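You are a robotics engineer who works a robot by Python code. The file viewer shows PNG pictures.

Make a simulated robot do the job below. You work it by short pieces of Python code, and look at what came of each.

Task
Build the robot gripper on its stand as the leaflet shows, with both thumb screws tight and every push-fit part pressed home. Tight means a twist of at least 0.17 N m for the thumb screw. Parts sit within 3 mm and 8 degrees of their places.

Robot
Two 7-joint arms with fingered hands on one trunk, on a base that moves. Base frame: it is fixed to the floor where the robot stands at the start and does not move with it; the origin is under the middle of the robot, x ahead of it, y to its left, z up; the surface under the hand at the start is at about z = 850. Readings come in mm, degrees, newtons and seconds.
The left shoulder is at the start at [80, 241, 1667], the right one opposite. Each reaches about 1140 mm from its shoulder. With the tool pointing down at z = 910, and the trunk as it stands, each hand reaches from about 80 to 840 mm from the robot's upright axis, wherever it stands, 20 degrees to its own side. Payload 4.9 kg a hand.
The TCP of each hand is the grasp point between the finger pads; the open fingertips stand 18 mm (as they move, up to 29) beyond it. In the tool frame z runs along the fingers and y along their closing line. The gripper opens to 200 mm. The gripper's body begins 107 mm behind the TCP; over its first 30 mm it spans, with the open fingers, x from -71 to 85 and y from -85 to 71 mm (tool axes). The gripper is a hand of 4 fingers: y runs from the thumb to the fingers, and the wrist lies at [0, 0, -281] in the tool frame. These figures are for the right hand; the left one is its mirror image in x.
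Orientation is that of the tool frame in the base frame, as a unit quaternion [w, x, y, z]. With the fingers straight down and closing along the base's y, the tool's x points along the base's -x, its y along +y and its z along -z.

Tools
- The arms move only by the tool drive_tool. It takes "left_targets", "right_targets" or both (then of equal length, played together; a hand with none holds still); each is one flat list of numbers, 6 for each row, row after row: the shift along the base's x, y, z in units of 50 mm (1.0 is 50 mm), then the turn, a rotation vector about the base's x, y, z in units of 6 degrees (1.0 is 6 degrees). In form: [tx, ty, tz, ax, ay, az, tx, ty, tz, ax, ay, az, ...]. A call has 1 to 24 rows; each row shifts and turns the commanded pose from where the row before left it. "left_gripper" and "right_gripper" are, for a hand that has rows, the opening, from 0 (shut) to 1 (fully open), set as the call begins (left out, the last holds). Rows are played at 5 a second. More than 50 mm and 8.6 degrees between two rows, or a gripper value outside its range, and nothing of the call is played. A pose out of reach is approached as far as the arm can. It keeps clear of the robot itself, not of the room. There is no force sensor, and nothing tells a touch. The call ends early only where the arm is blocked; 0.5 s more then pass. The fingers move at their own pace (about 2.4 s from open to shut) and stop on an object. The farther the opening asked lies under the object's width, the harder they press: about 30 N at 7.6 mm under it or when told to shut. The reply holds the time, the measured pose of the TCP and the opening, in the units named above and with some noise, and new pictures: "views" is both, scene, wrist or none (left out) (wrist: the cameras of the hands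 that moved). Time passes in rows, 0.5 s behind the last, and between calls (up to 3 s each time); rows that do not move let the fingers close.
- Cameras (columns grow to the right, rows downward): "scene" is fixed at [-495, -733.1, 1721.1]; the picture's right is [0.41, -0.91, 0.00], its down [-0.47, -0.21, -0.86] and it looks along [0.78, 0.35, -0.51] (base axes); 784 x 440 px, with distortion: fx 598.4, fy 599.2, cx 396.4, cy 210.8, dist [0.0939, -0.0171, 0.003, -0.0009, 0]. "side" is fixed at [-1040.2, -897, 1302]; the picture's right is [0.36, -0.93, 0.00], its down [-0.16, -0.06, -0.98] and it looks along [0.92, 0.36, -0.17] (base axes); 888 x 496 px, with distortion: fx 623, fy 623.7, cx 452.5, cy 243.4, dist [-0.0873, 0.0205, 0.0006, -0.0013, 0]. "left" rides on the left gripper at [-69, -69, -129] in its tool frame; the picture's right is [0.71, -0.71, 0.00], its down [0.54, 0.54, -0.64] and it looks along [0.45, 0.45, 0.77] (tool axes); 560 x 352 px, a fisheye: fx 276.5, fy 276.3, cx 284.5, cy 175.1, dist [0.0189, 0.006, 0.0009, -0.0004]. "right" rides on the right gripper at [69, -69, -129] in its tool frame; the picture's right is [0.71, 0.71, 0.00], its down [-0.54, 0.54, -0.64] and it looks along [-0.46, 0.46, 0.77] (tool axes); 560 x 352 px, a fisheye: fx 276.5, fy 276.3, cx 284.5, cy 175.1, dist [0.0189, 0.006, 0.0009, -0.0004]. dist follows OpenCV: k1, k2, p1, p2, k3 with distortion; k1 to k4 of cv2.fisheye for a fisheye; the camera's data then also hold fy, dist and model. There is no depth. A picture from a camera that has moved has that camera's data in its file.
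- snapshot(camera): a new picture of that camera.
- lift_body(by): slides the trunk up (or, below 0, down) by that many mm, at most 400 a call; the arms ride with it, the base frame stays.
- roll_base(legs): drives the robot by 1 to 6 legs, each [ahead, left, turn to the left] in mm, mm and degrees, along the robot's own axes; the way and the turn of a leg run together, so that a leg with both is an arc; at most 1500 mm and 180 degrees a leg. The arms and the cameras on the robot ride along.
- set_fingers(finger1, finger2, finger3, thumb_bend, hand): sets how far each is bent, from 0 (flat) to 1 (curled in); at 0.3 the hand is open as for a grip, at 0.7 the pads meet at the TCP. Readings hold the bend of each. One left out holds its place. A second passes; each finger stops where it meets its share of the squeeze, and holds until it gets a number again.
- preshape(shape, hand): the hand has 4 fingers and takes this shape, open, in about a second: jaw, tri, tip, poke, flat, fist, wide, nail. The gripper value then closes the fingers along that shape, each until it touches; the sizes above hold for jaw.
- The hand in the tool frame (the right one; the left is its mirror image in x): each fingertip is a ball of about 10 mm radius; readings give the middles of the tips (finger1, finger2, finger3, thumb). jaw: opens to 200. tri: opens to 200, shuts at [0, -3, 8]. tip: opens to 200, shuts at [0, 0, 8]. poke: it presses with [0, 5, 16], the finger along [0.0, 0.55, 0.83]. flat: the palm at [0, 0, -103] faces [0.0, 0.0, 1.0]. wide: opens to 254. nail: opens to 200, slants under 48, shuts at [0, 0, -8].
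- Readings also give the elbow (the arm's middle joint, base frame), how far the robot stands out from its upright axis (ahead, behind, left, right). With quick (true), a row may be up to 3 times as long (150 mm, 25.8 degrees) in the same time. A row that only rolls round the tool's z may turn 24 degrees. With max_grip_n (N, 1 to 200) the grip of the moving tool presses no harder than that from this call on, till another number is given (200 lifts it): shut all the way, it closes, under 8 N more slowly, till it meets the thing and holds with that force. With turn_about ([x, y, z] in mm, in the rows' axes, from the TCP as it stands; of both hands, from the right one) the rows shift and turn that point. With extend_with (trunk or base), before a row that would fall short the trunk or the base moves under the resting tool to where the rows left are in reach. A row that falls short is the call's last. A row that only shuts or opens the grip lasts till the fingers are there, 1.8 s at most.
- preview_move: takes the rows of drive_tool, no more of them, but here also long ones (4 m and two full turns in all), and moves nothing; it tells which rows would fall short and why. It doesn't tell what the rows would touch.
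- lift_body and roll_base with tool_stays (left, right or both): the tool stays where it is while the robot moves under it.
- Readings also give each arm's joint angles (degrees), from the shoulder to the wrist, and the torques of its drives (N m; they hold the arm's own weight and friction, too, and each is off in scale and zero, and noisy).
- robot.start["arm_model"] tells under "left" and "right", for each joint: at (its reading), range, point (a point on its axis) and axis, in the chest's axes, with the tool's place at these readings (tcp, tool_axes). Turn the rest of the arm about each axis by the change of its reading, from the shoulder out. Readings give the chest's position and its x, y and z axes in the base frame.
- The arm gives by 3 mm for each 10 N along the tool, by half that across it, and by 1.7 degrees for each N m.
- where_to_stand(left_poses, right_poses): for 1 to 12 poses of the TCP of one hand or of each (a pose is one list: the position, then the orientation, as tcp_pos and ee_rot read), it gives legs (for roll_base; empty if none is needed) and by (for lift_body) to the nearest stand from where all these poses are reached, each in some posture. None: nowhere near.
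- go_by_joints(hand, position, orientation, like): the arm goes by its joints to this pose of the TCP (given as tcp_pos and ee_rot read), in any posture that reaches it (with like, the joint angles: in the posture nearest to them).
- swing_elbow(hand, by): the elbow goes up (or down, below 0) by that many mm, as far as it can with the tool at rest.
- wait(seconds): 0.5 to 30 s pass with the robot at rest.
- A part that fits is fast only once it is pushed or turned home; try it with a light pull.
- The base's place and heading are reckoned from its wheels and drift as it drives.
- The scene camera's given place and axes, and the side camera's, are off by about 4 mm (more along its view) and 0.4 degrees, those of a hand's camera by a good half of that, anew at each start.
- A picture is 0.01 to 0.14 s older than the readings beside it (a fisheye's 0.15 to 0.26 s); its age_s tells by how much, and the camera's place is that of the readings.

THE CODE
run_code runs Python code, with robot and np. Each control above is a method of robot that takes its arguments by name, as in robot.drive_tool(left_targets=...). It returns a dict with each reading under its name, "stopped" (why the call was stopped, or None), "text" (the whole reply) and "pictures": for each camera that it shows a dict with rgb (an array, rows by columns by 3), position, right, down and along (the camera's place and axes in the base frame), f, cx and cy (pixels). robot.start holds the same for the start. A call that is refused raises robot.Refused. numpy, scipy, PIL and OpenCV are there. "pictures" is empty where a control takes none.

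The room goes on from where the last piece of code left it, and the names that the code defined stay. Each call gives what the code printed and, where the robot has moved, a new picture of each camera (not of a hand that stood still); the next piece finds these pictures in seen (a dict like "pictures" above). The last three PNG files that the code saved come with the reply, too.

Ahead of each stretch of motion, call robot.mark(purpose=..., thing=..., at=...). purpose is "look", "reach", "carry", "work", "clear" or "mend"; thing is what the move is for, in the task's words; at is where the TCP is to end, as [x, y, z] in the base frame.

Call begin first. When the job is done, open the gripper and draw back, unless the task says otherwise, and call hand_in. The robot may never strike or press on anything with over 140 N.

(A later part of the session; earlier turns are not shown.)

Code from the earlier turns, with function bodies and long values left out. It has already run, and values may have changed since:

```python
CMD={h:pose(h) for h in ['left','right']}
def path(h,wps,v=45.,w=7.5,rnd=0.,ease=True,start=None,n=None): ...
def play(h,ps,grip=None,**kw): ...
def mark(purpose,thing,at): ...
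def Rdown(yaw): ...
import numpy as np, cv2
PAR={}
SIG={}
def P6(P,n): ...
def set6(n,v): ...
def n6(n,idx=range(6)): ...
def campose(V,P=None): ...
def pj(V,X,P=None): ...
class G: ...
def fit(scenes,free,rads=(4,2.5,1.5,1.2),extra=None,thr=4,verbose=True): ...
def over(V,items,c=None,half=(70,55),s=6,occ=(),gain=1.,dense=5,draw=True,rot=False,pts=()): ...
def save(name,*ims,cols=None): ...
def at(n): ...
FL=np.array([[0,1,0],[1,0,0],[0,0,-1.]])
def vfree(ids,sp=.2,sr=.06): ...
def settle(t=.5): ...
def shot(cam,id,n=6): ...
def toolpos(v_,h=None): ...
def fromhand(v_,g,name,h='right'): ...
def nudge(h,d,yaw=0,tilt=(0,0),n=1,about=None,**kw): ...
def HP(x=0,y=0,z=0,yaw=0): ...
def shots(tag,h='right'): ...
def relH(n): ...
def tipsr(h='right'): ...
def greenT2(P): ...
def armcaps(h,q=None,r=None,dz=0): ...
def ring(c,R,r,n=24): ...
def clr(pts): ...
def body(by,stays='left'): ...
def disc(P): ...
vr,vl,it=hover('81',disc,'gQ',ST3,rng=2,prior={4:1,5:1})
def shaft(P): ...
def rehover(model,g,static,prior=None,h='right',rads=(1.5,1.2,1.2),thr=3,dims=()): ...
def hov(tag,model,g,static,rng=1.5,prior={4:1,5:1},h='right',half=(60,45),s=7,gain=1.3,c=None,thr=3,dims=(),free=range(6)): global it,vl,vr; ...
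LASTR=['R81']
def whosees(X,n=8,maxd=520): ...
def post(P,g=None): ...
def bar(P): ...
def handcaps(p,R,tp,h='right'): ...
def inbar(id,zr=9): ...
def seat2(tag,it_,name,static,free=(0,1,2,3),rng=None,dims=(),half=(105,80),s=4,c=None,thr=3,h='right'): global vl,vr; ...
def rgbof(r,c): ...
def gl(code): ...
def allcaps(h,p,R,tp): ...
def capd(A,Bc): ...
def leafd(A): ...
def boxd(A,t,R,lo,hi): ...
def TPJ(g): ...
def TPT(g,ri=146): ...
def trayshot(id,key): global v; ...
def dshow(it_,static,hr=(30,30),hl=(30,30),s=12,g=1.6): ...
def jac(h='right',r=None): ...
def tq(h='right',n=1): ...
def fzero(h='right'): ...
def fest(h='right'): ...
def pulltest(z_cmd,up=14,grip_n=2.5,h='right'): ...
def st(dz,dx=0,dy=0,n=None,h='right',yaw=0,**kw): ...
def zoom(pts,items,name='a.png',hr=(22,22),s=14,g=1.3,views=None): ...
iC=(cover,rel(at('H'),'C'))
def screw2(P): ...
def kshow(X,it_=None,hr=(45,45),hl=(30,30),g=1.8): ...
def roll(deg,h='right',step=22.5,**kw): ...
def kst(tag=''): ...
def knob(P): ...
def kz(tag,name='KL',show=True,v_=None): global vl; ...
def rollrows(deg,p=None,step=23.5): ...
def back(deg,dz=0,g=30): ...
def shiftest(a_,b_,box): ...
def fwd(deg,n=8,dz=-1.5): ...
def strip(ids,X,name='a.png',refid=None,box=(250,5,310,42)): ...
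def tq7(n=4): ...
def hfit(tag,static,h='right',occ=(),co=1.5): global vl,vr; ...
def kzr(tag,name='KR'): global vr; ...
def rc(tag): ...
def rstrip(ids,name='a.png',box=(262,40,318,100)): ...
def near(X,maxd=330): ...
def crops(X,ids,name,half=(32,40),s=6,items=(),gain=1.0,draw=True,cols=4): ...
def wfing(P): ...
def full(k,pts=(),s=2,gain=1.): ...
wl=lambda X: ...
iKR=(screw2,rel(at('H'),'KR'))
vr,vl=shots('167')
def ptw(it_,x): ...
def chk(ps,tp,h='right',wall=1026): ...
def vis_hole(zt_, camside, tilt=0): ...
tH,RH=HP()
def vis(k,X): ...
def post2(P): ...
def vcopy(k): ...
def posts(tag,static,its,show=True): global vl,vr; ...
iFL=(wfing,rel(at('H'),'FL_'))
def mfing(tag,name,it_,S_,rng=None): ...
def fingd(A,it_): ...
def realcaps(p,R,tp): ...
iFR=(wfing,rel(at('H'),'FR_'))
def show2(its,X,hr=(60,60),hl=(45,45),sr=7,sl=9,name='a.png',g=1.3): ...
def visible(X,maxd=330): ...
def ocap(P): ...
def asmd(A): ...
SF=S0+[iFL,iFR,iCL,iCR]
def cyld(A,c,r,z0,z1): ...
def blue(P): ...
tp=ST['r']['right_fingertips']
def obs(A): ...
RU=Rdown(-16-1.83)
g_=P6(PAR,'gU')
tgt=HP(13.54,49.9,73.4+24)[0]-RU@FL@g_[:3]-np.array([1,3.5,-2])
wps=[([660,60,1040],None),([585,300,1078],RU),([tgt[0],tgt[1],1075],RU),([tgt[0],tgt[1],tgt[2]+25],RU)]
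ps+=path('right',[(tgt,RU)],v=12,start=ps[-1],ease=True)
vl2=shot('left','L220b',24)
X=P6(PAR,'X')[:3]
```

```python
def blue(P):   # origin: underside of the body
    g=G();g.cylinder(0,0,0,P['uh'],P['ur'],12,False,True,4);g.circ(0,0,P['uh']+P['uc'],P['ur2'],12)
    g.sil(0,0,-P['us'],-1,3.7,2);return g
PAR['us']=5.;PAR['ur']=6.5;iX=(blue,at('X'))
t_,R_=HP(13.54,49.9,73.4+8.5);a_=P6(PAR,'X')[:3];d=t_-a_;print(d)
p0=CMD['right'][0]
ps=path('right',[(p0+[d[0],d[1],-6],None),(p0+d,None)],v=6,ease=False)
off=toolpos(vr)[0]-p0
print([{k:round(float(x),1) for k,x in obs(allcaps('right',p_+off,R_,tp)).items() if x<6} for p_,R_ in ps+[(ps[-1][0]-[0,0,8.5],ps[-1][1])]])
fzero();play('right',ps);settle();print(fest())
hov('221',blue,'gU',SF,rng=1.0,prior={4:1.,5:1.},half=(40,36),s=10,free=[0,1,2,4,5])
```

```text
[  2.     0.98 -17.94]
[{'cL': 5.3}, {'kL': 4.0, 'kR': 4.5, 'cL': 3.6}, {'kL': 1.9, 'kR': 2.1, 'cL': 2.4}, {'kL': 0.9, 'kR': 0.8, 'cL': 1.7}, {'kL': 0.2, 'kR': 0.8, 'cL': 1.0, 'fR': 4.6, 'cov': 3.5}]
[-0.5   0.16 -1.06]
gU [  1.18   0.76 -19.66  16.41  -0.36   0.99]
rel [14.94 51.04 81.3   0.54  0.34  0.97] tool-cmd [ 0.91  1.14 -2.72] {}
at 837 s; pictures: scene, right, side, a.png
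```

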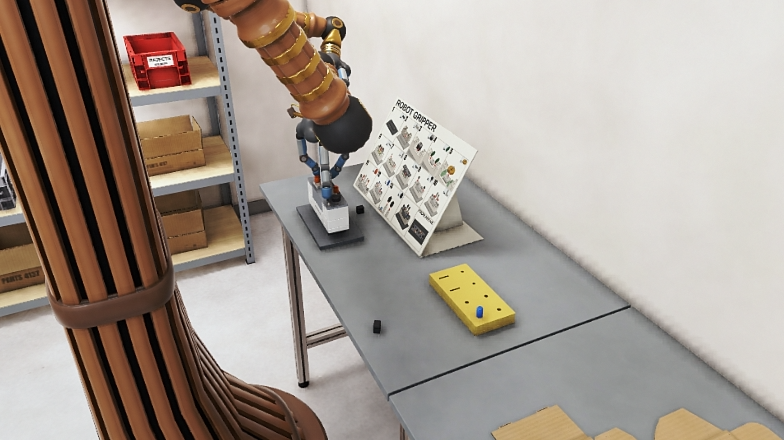

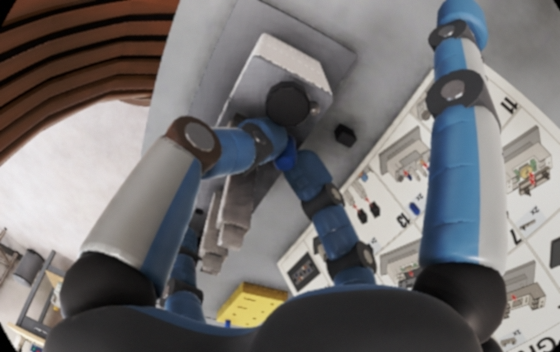

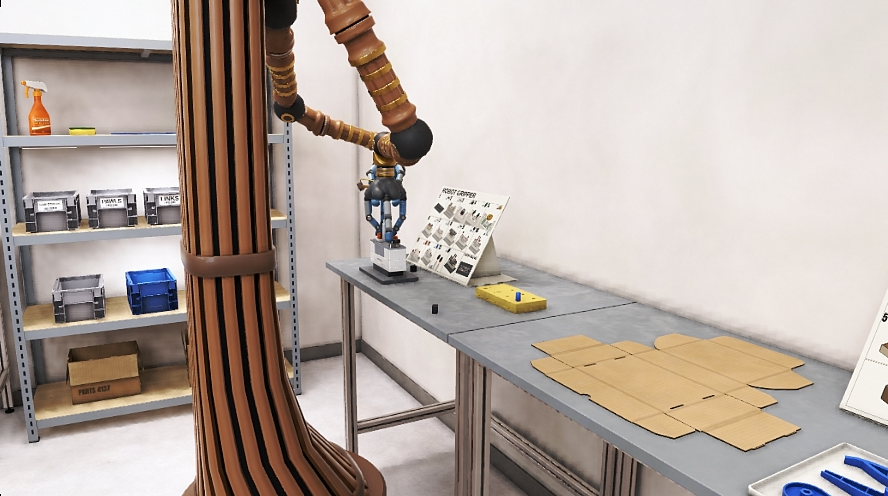

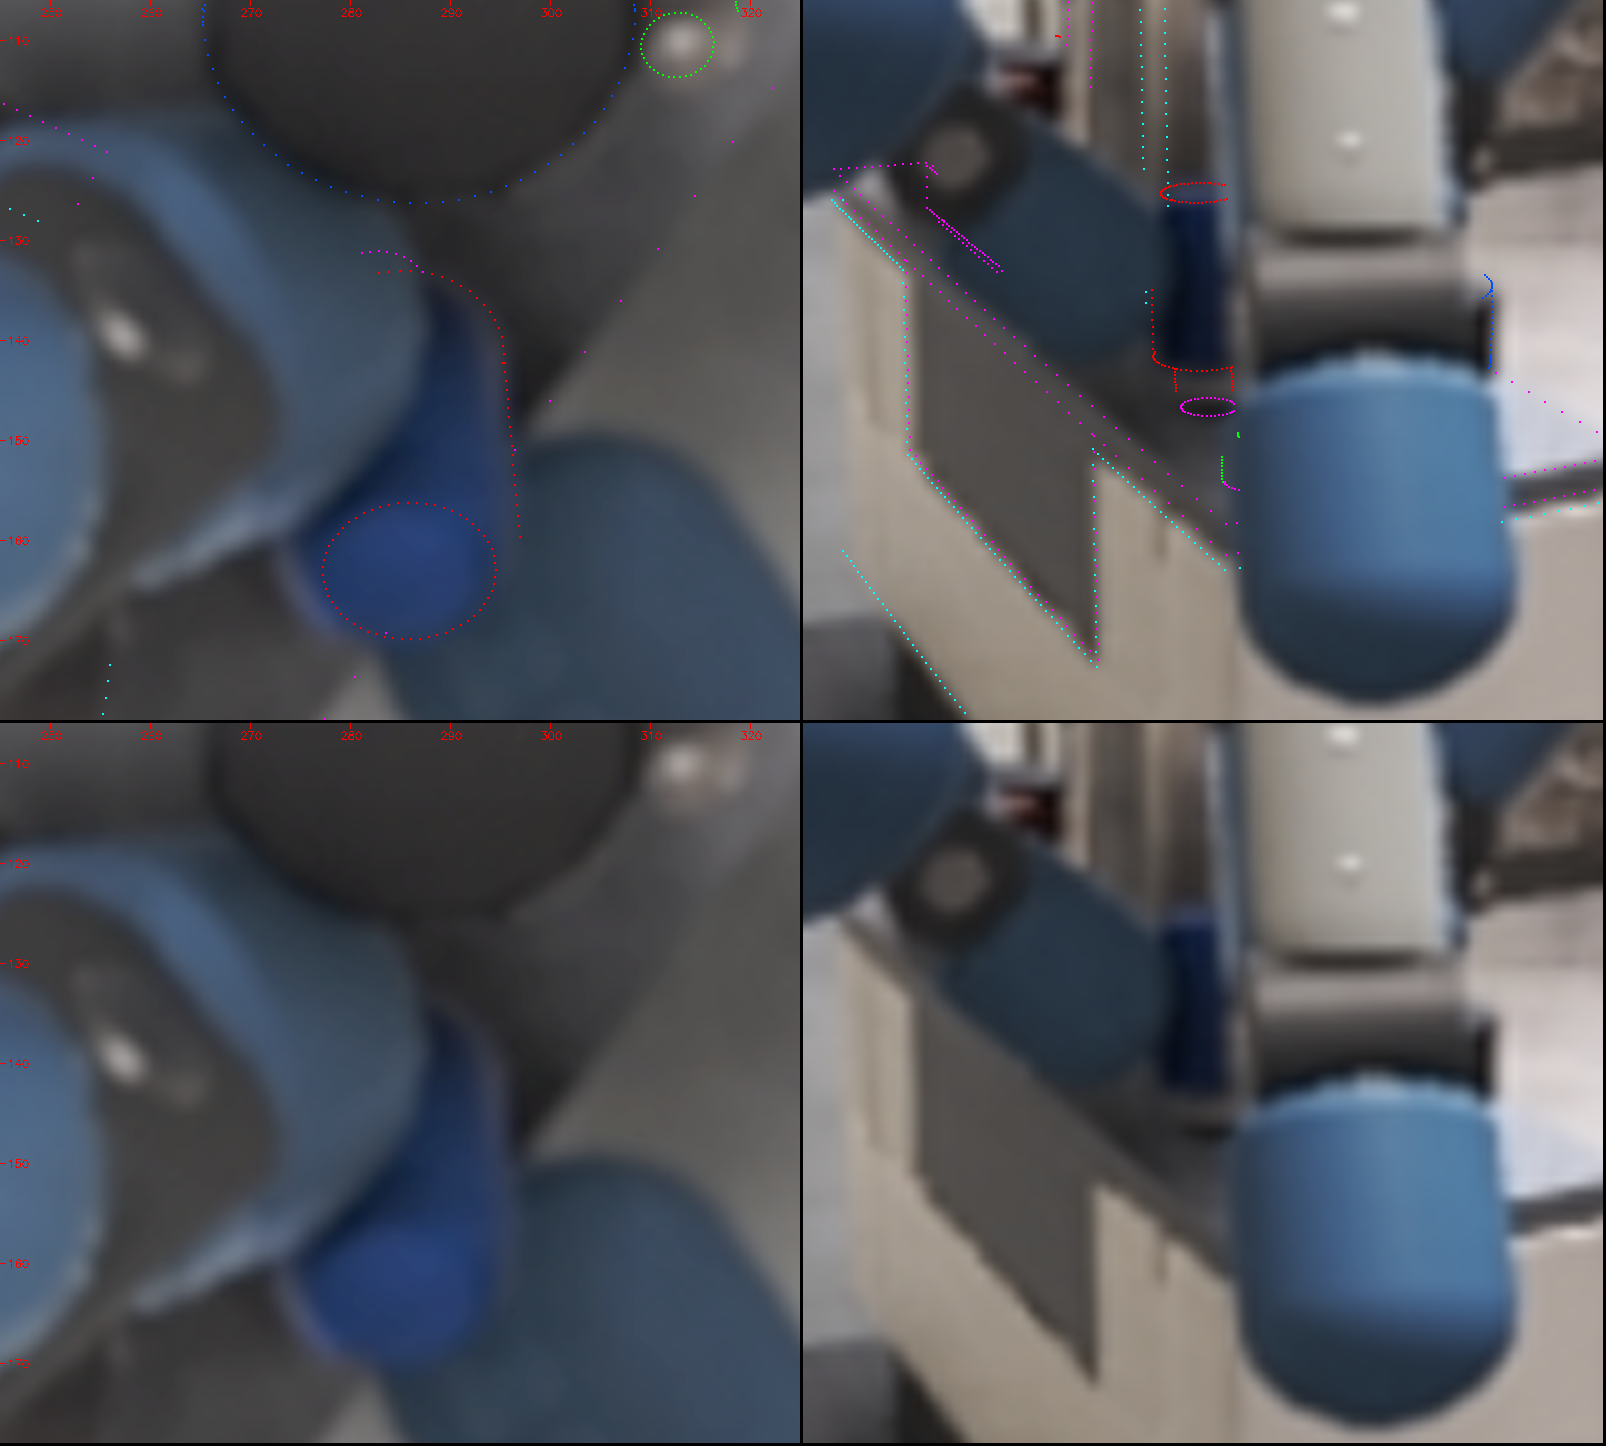

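```python
set6('gU',[1.45,-0.55,-20.8,16.47,0,.5])
def hovf(tag,model,g,static,half=(40,36),s=10,hl=(30,27),sl=13,gain=1.6,new=True):
    # in-hand pose held fixed; only the two views are registered
    global vr,vl,it
    it=(model,at('X'))
    if new:
        vr,vl=shots(tag);set6('v_'+vr['id'],P6(PAR,'v_'+LASTR[0])*[0,0,0,0,0,1]);LASTR[0]=vr['id']
    vf=vfree([vr['id'],vl['id']],1.5,.3);fromhand(vr,g,'X')
    fit([(vr,static,[it]),(vl,static,[it])],vf,rads=(3.5,2,1.3),verbose=False);fromhand(vr,g,'X')
    print('rel',relH('X'),'tool-cmd',toolpos(vr)[0]-CMD['right'][0])
    X=P6(PAR,'X')[None,:3]+[0,0,5];a_=dict(c=pj(vr,X)[0],half=half,s=s,gain=gain);b_=dict(c=pj(vl,X)[0],half=hl,s=sl,rot=True,gain=gain)
    save('a.png',over(vr,[it]+static,**a_),over(vl,[it]+static,**b_),over(vr,[it],draw=False,**a_),over(vl,[it],draw=False,**b_),cols=2)
hovf('221',blue,'gU',SF,new=False)
nudge('right',[-1.1,0.2,0]);settle()
hovf('222',blue,'gU',SF)
```

```text
rel [14.88 49.63 80.1   0.56  0.54  0.4 ] tool-cmd [ 0.94  1.06 -2.77]
rel [12.34 49.56 80.5   0.72 -0.07  0.37] tool-cmd [-0.51  1.08 -2.39]
at 838 s; pictures: scene, side, a.png
```

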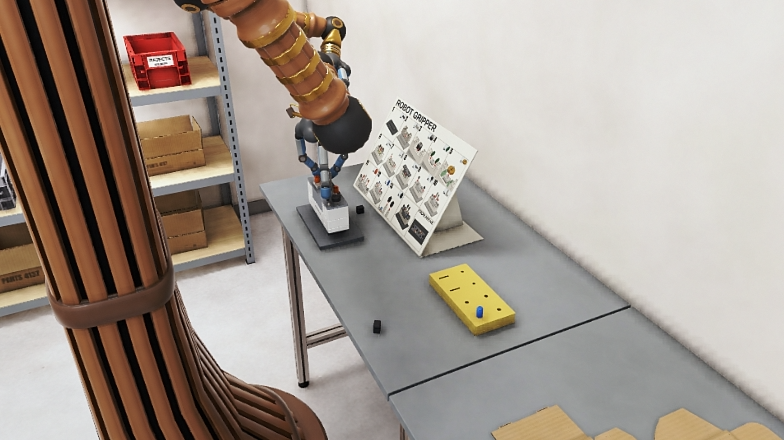

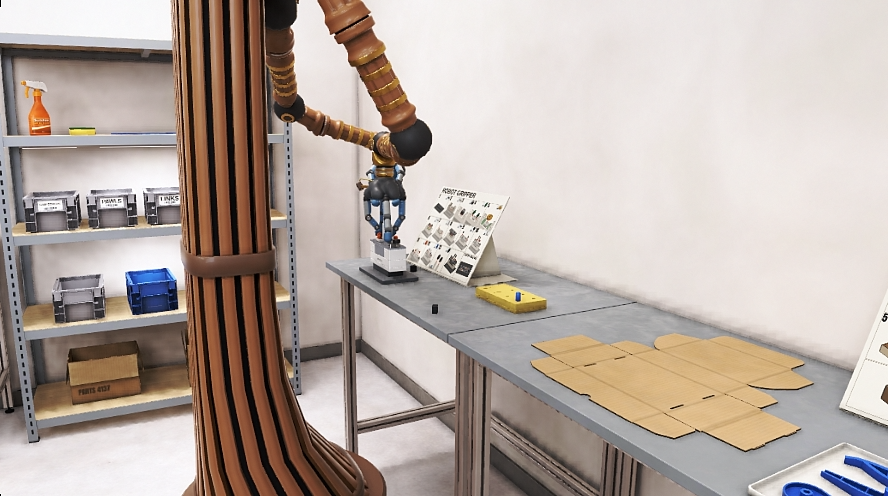

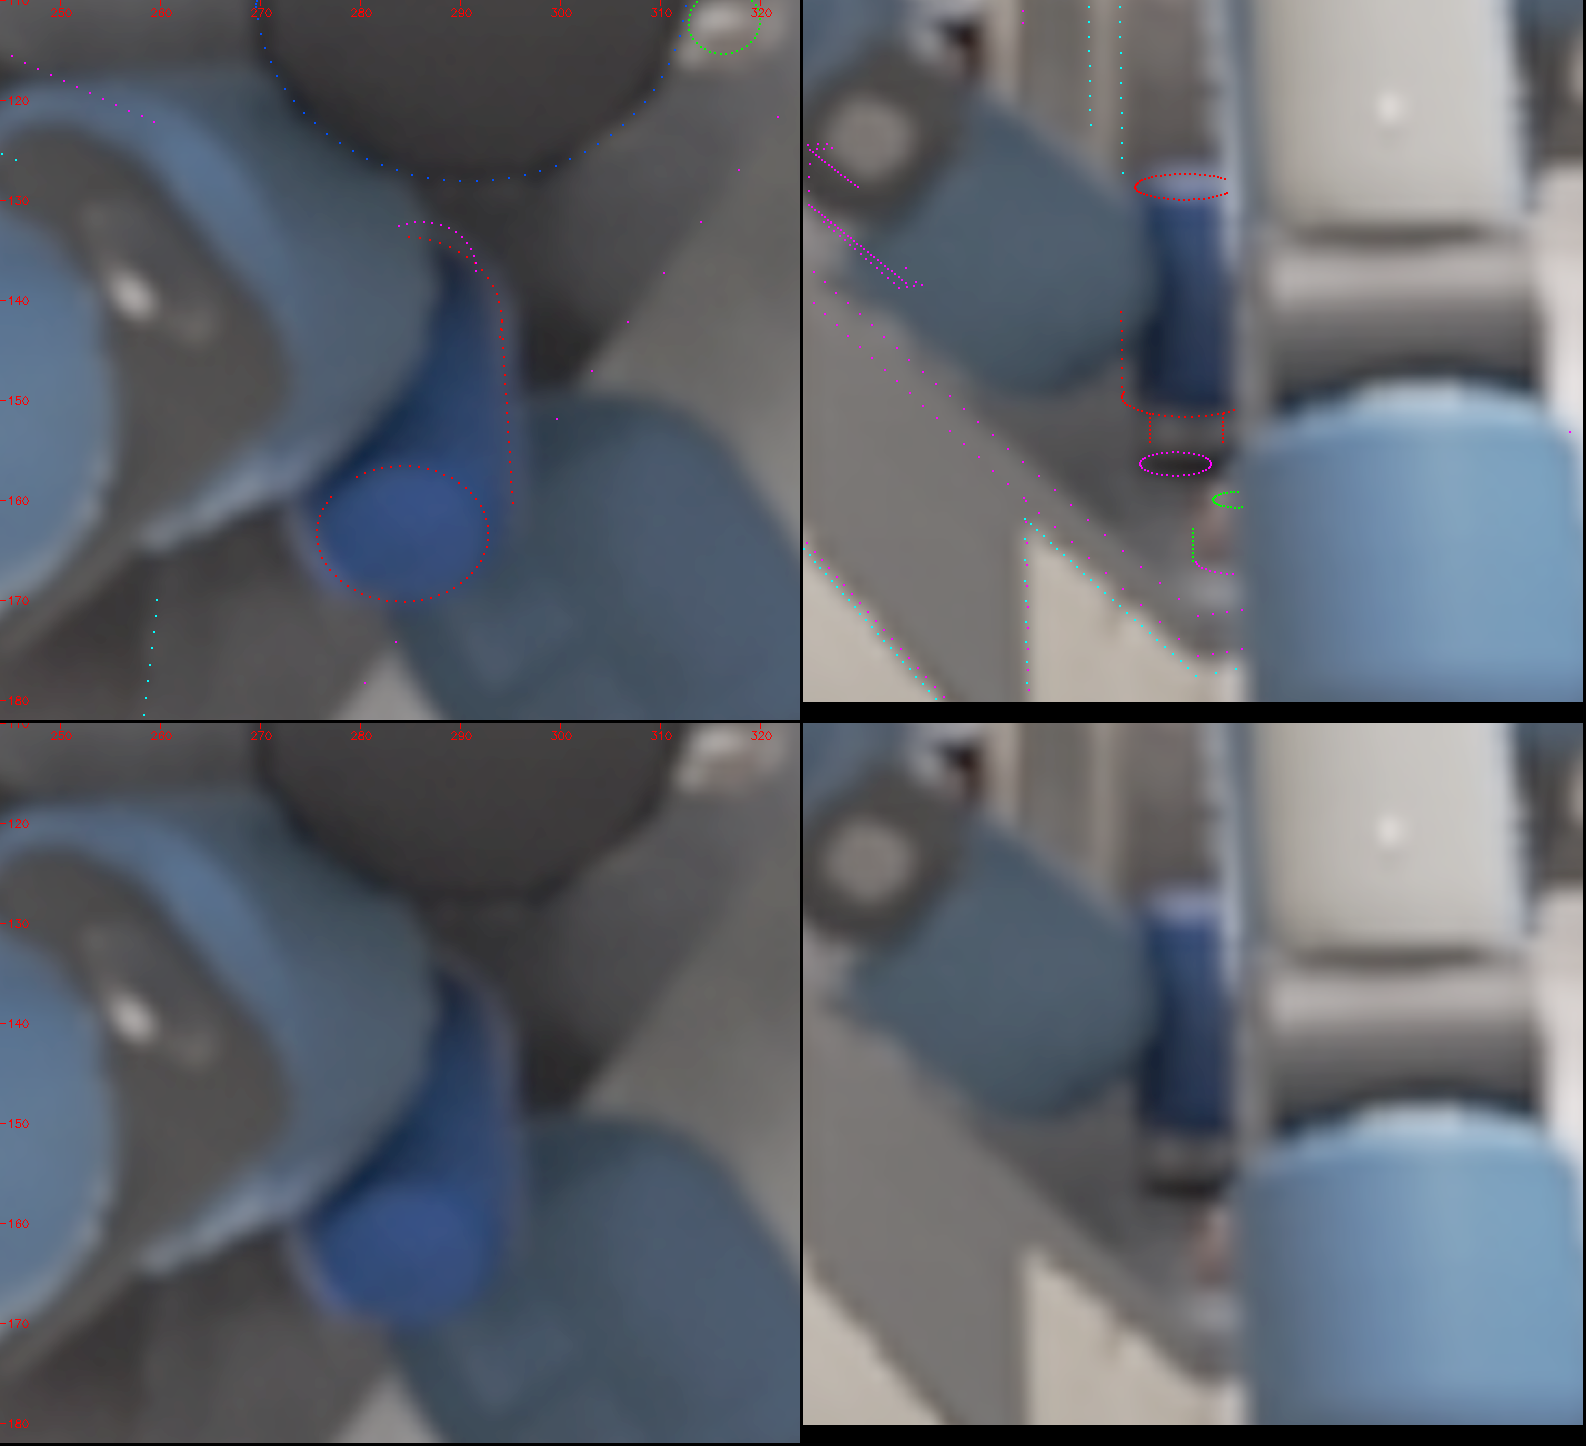

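```python
fzero();st(-1.2,0.35,0.2);settle()
hovf('223',blue,'gU',SF)
```

```text
cmdz 986.5 z 985.6 yield -0.9 F [ 0.4 -0.5 -0.8] gap 10.0 xyerr [0.1 1.3]
rel [13.21 50.07 79.34  0.68  0.46  0.4 ] tool-cmd [ 0.03  1.18 -2.34]
at 839 s; pictures: scene, side, a.png
```

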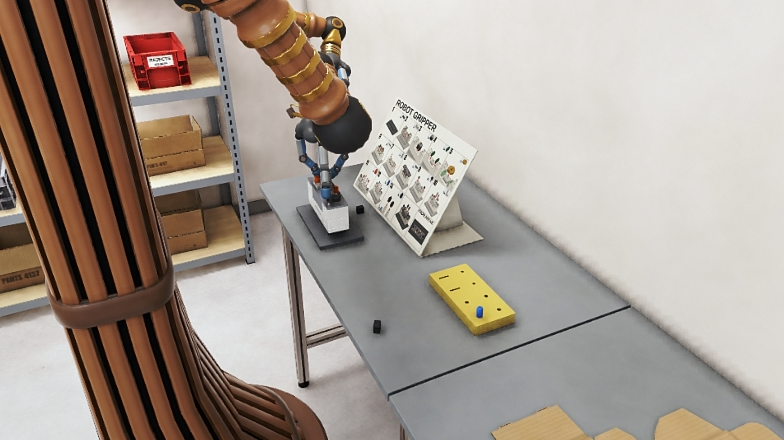

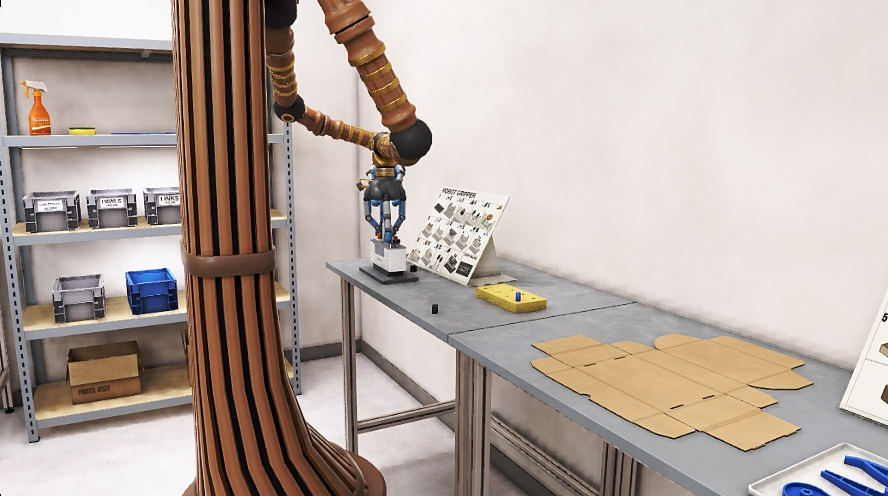

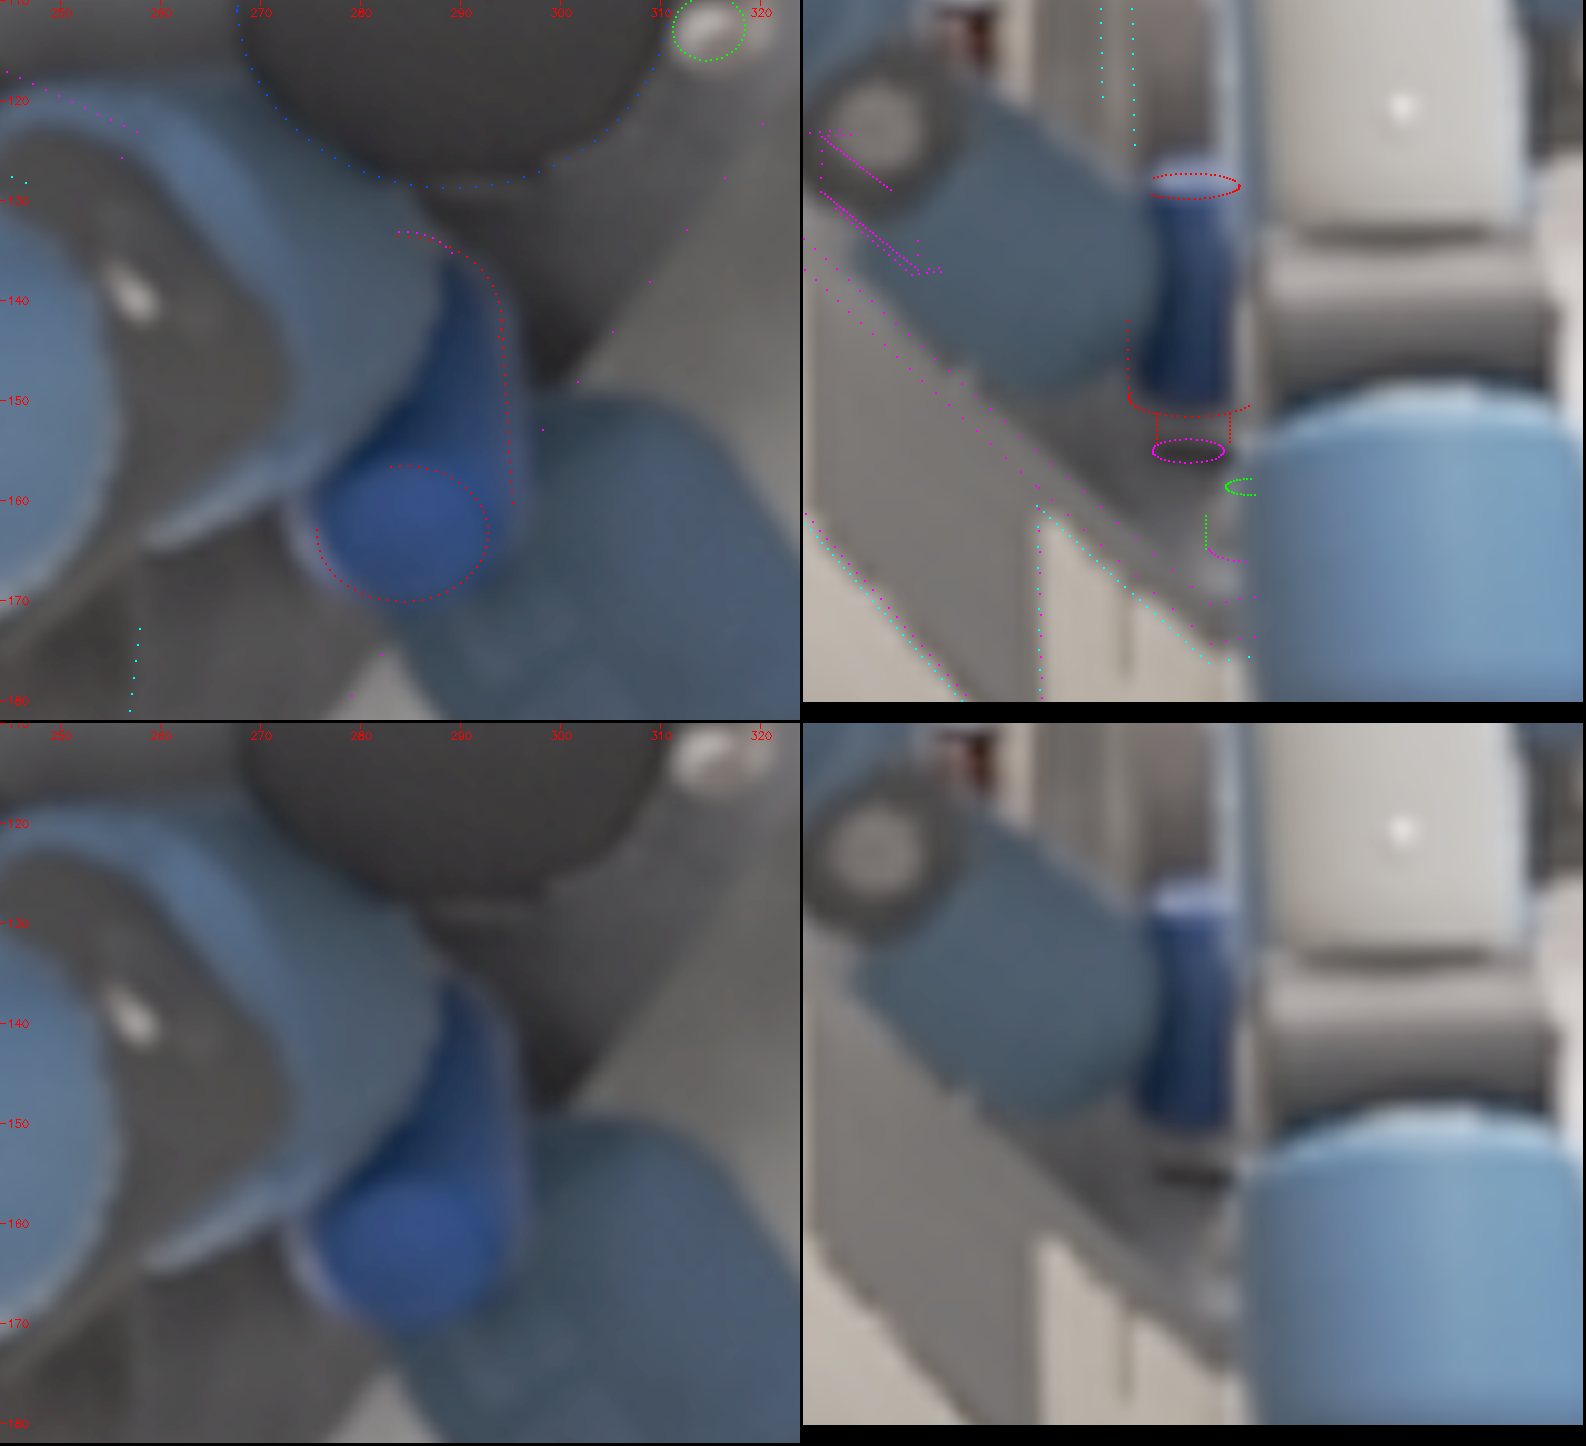

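```python
mark('work','blue peg',HP(13.54,49.9,73.4+21)[0])
fzero()
for i in range(2):
    F=st(-3.2,0.1 if i==0 else 0)
    if F>6: break
settle();hovf('224',blue,'gU',SF);tipsr()
```

```text
cmdz 983.3 z 983.9 yield 0.6 F [0.7 0.  1.9] gap 10.1 xyerr [-0.   1.3]
cmdz 980.1 z 982.0 yield 1.9 F [-0.5 -0.1  5.3] gap 10.1 xyerr [-1.2  1.5]
rel [13.34 51.15 75.86  0.77  0.39  0.22] tool-cmd [0.03 2.28 0.58]
[[122.6, -0.2, 4.6], [-0.1, 13.2, 6.9], [-116.2, -0.2, 5.4], [-0.2, -10.8, 7.1]] [0.19, 0.69, 0.25, 0.69] 9.3
at 840 s; pictures: scene, right, side, a.png
```

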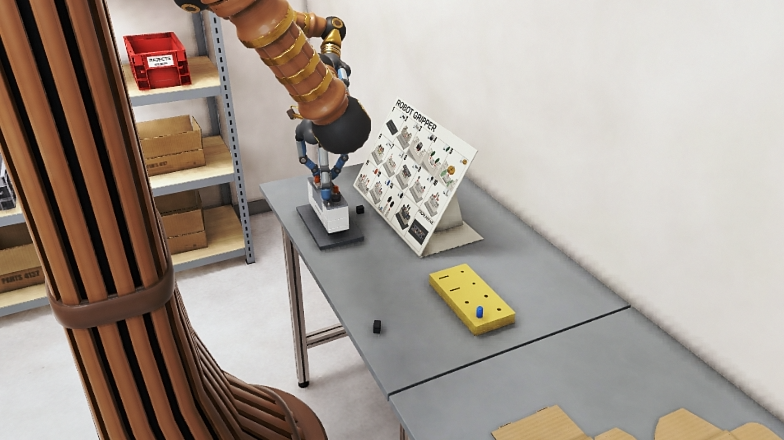

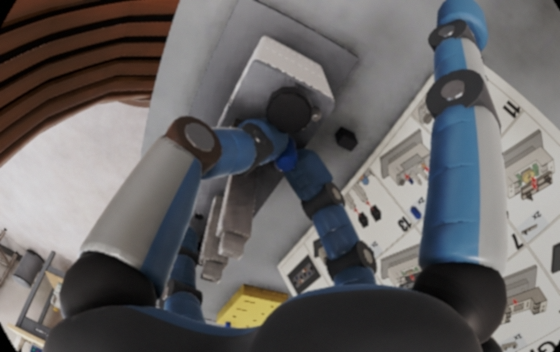

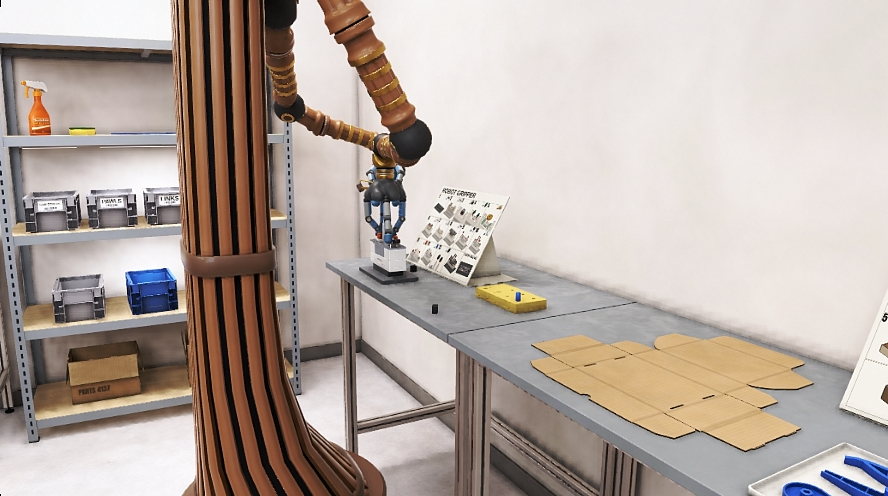

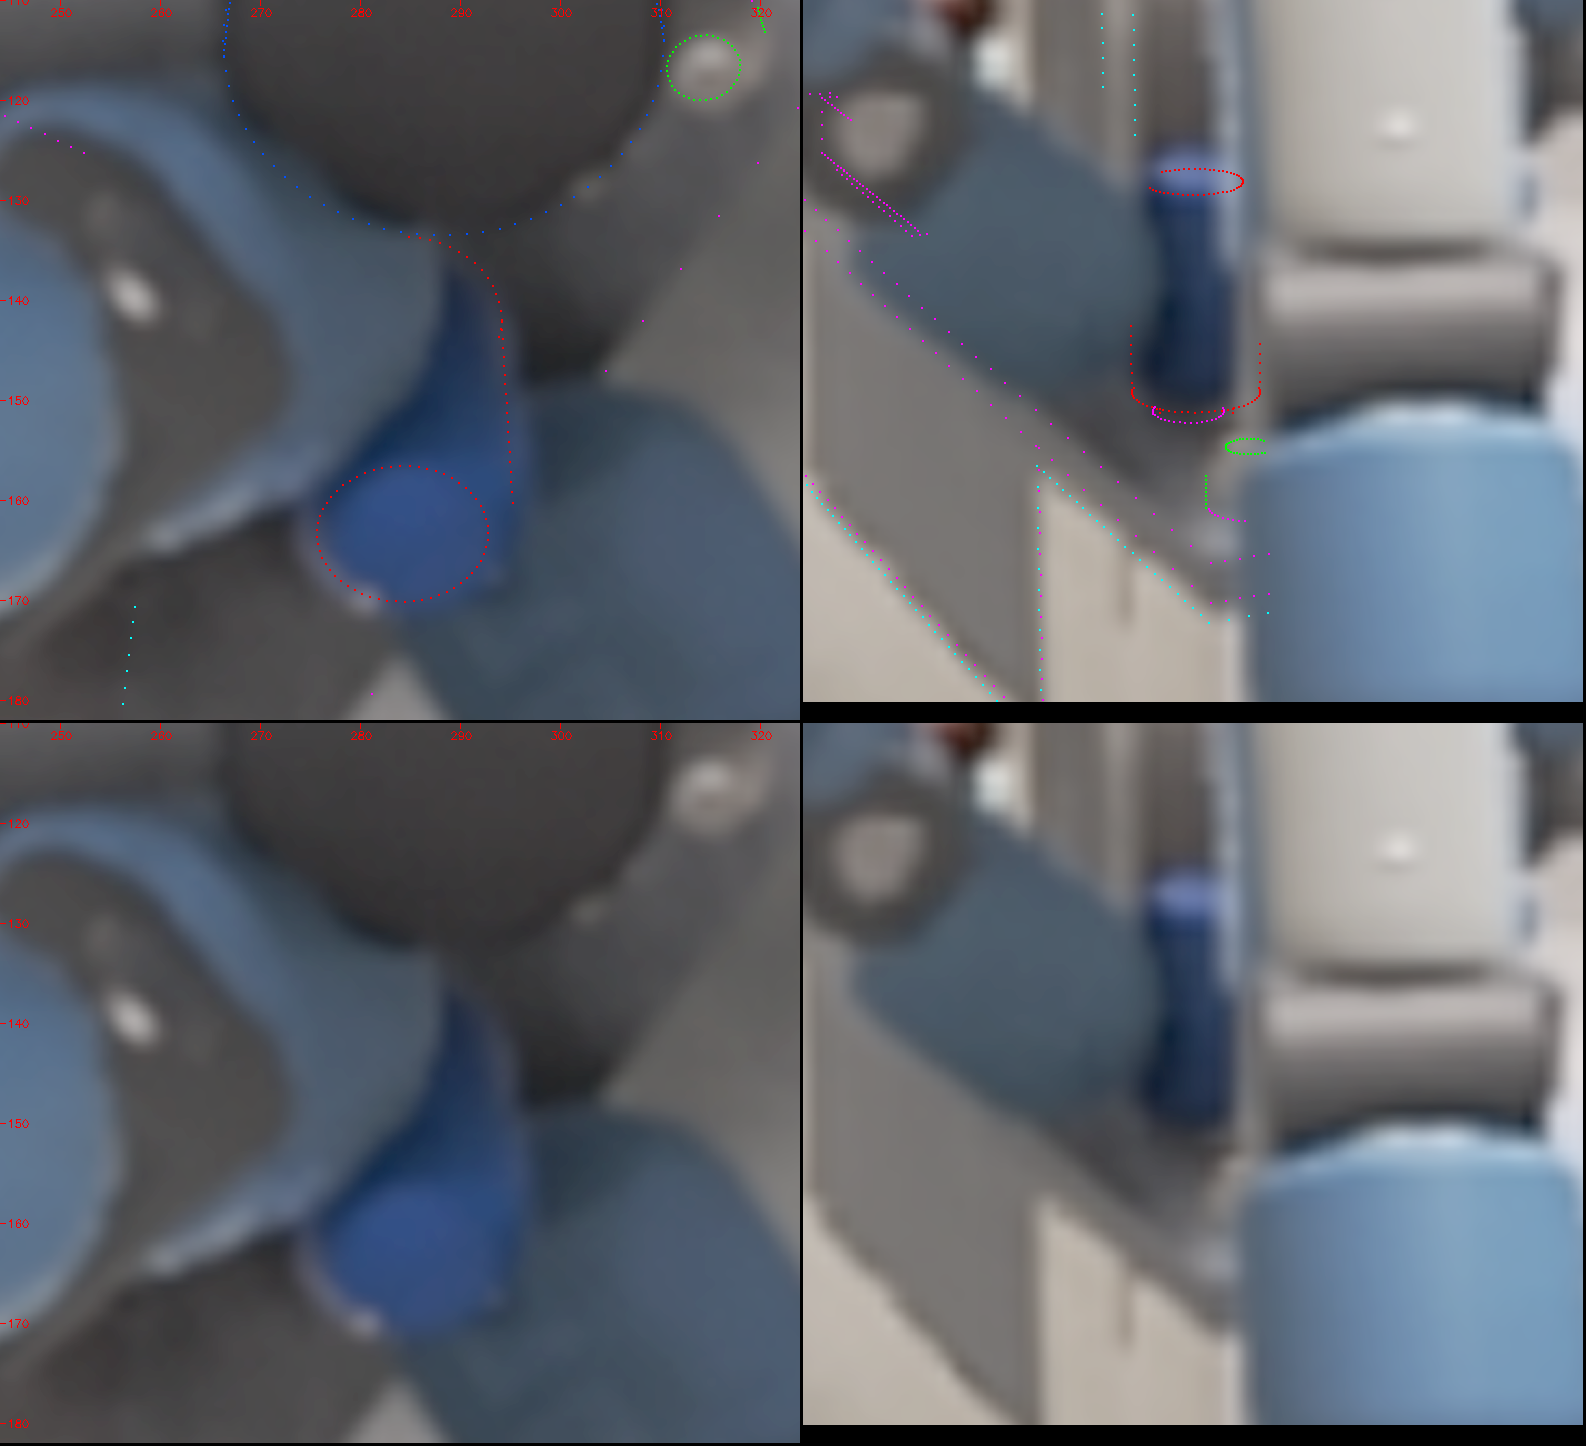

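```python
for i in range(2):
    F=st(-3.2,0,-0.3 if i==0 else 0)
    if F>10: break
settle();hovf('225',blue,'gU',SF);tipsr();print(fest())
```

```text
cmdz 976.9 z 979.9 yield 3.0 F [-0.4 -0.3  7.2] gap 9.4 xyerr [0.7 2.5]
cmdz 973.7 z 975.6 yield 1.9 F [ 0.7 -0.1  5.7] gap 10.2 xyerr [0.4 3.3]
rel [13.16 50.95 70.06  0.86  0.2   0.36] tool-cmd [-0.1   2.45  1.18]
[[122.6, -0.2, 4.6], [0.0, 12.9, 6.1], [-115.1, -0.4, 6.0], [-0.3, -10.2, 5.5]] [0.19, 0.69, 0.26, 0.69] 10.2
[0.69 0.4  5.67]
at 842 s; pictures: scene, right, side, a.png
```

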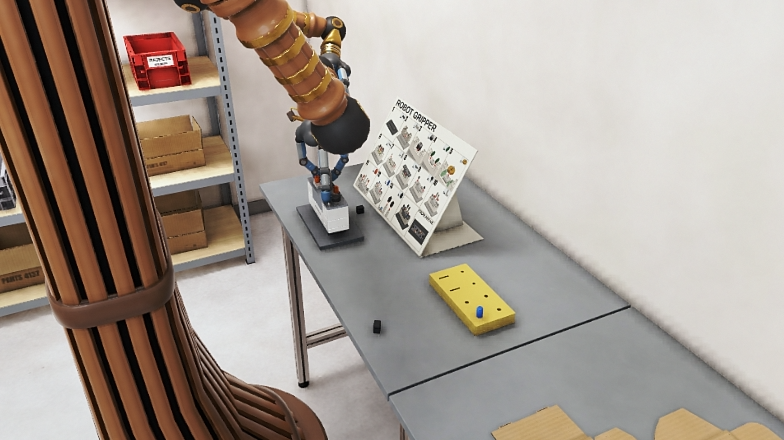

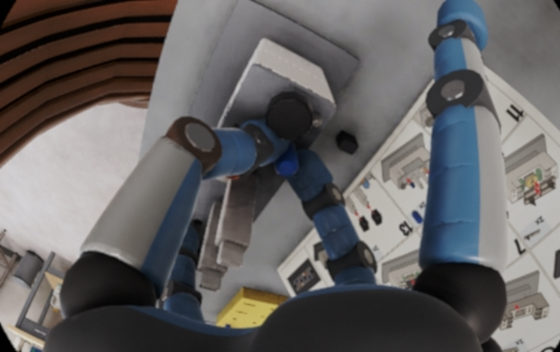

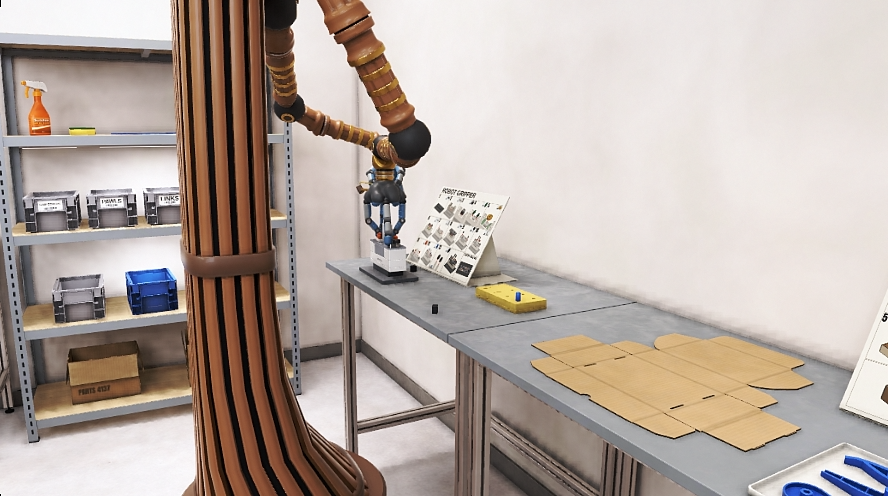

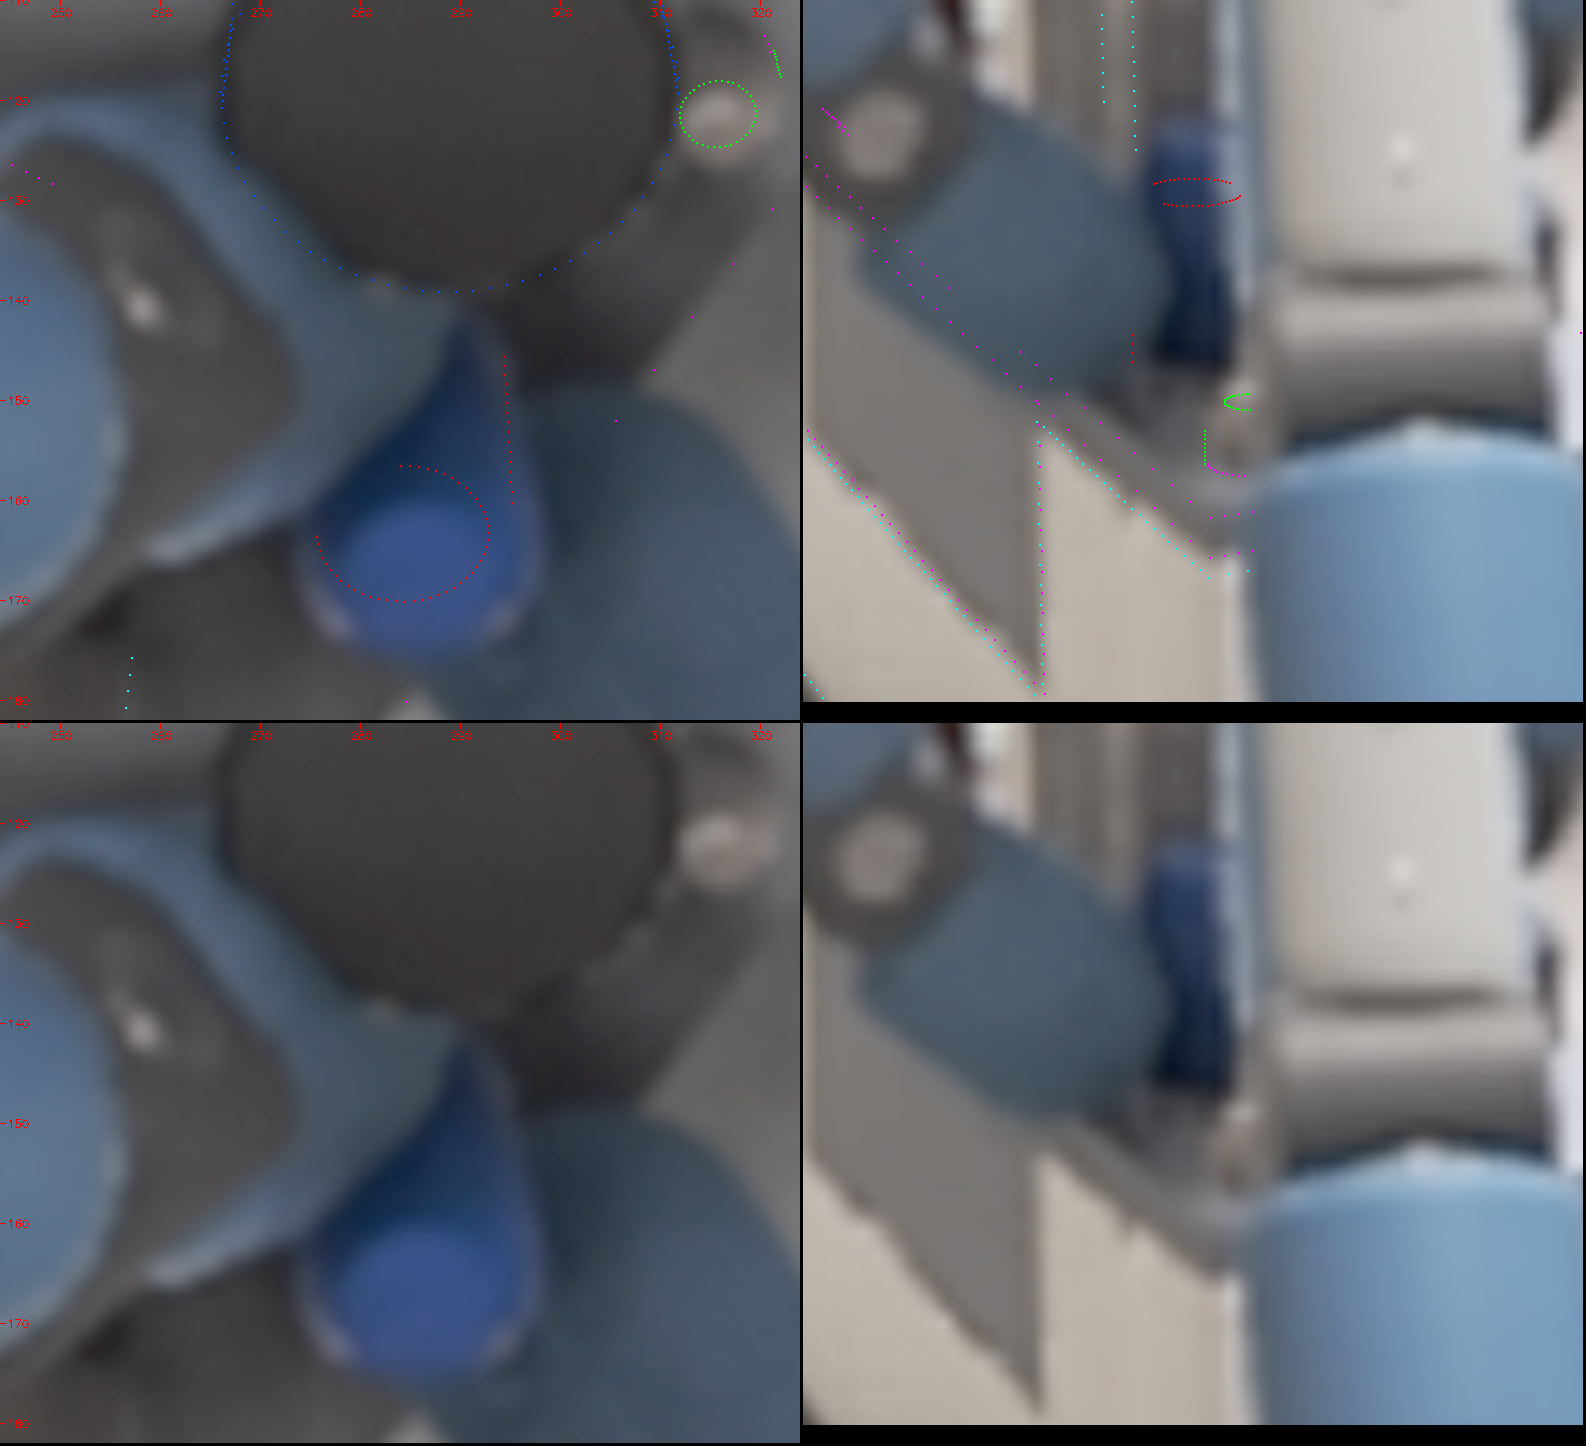

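```python
p0,R0=CMD['right'];print(p0,(toolpos(vr)[0]-tH)@RH)
mark('work','blue peg',p0+[0,0,33])
play('right',[(p0+[0,0,1.5],R0),(p0+[0,0,2],R0),(p0+[0,0,2],R0)],21/200)
play('right',[(p0+[0,0,z],R0) for z in(6,14,24,31,34)]);settle();tipsr()
set6('UL',[*HP(13.54,49.9,76.3)[0],0,0,0]);iUL=(blue,at('UL'))
posts('226',SF,[iUL])
for i in(4,5):SIG['UL.%d'%i]=(0,3)
fit([(vr,SF+[iUL]),(vl,SF+[iUL])],n6('UL',[0,1,2,4,5]),rads=(2,1.5,1.2),thr=3,verbose=False)
print(relH('UL'),(toolpos(vr)[0]-tH)@RH,toolpos(vr)[0]-CMD['right'][0])
show2([iUL]+SF,HP(13.54,49.9,86)[0],hr=(40,36),hl=(30,27),sr=10,sl=13,g=1.6)
```

```text
[547.65 503.17 973.75] [11.87 51.85 90.86]
[[146.3, -0.3, -12.5], [0.1, 20.1, 7.4], [-145.8, 0.0, -14.0], [0.2, -20.3, 8.4]] [0.0, 0.66, 0.0, 0.66] 20.5
[11.94 50.96 76.19  1.83 -3.22 -0.12] [ 11.76  51.5  120.99] [-0.22  2.1  -2.69]
at 845 s; pictures: scene, right, side, a.png
```

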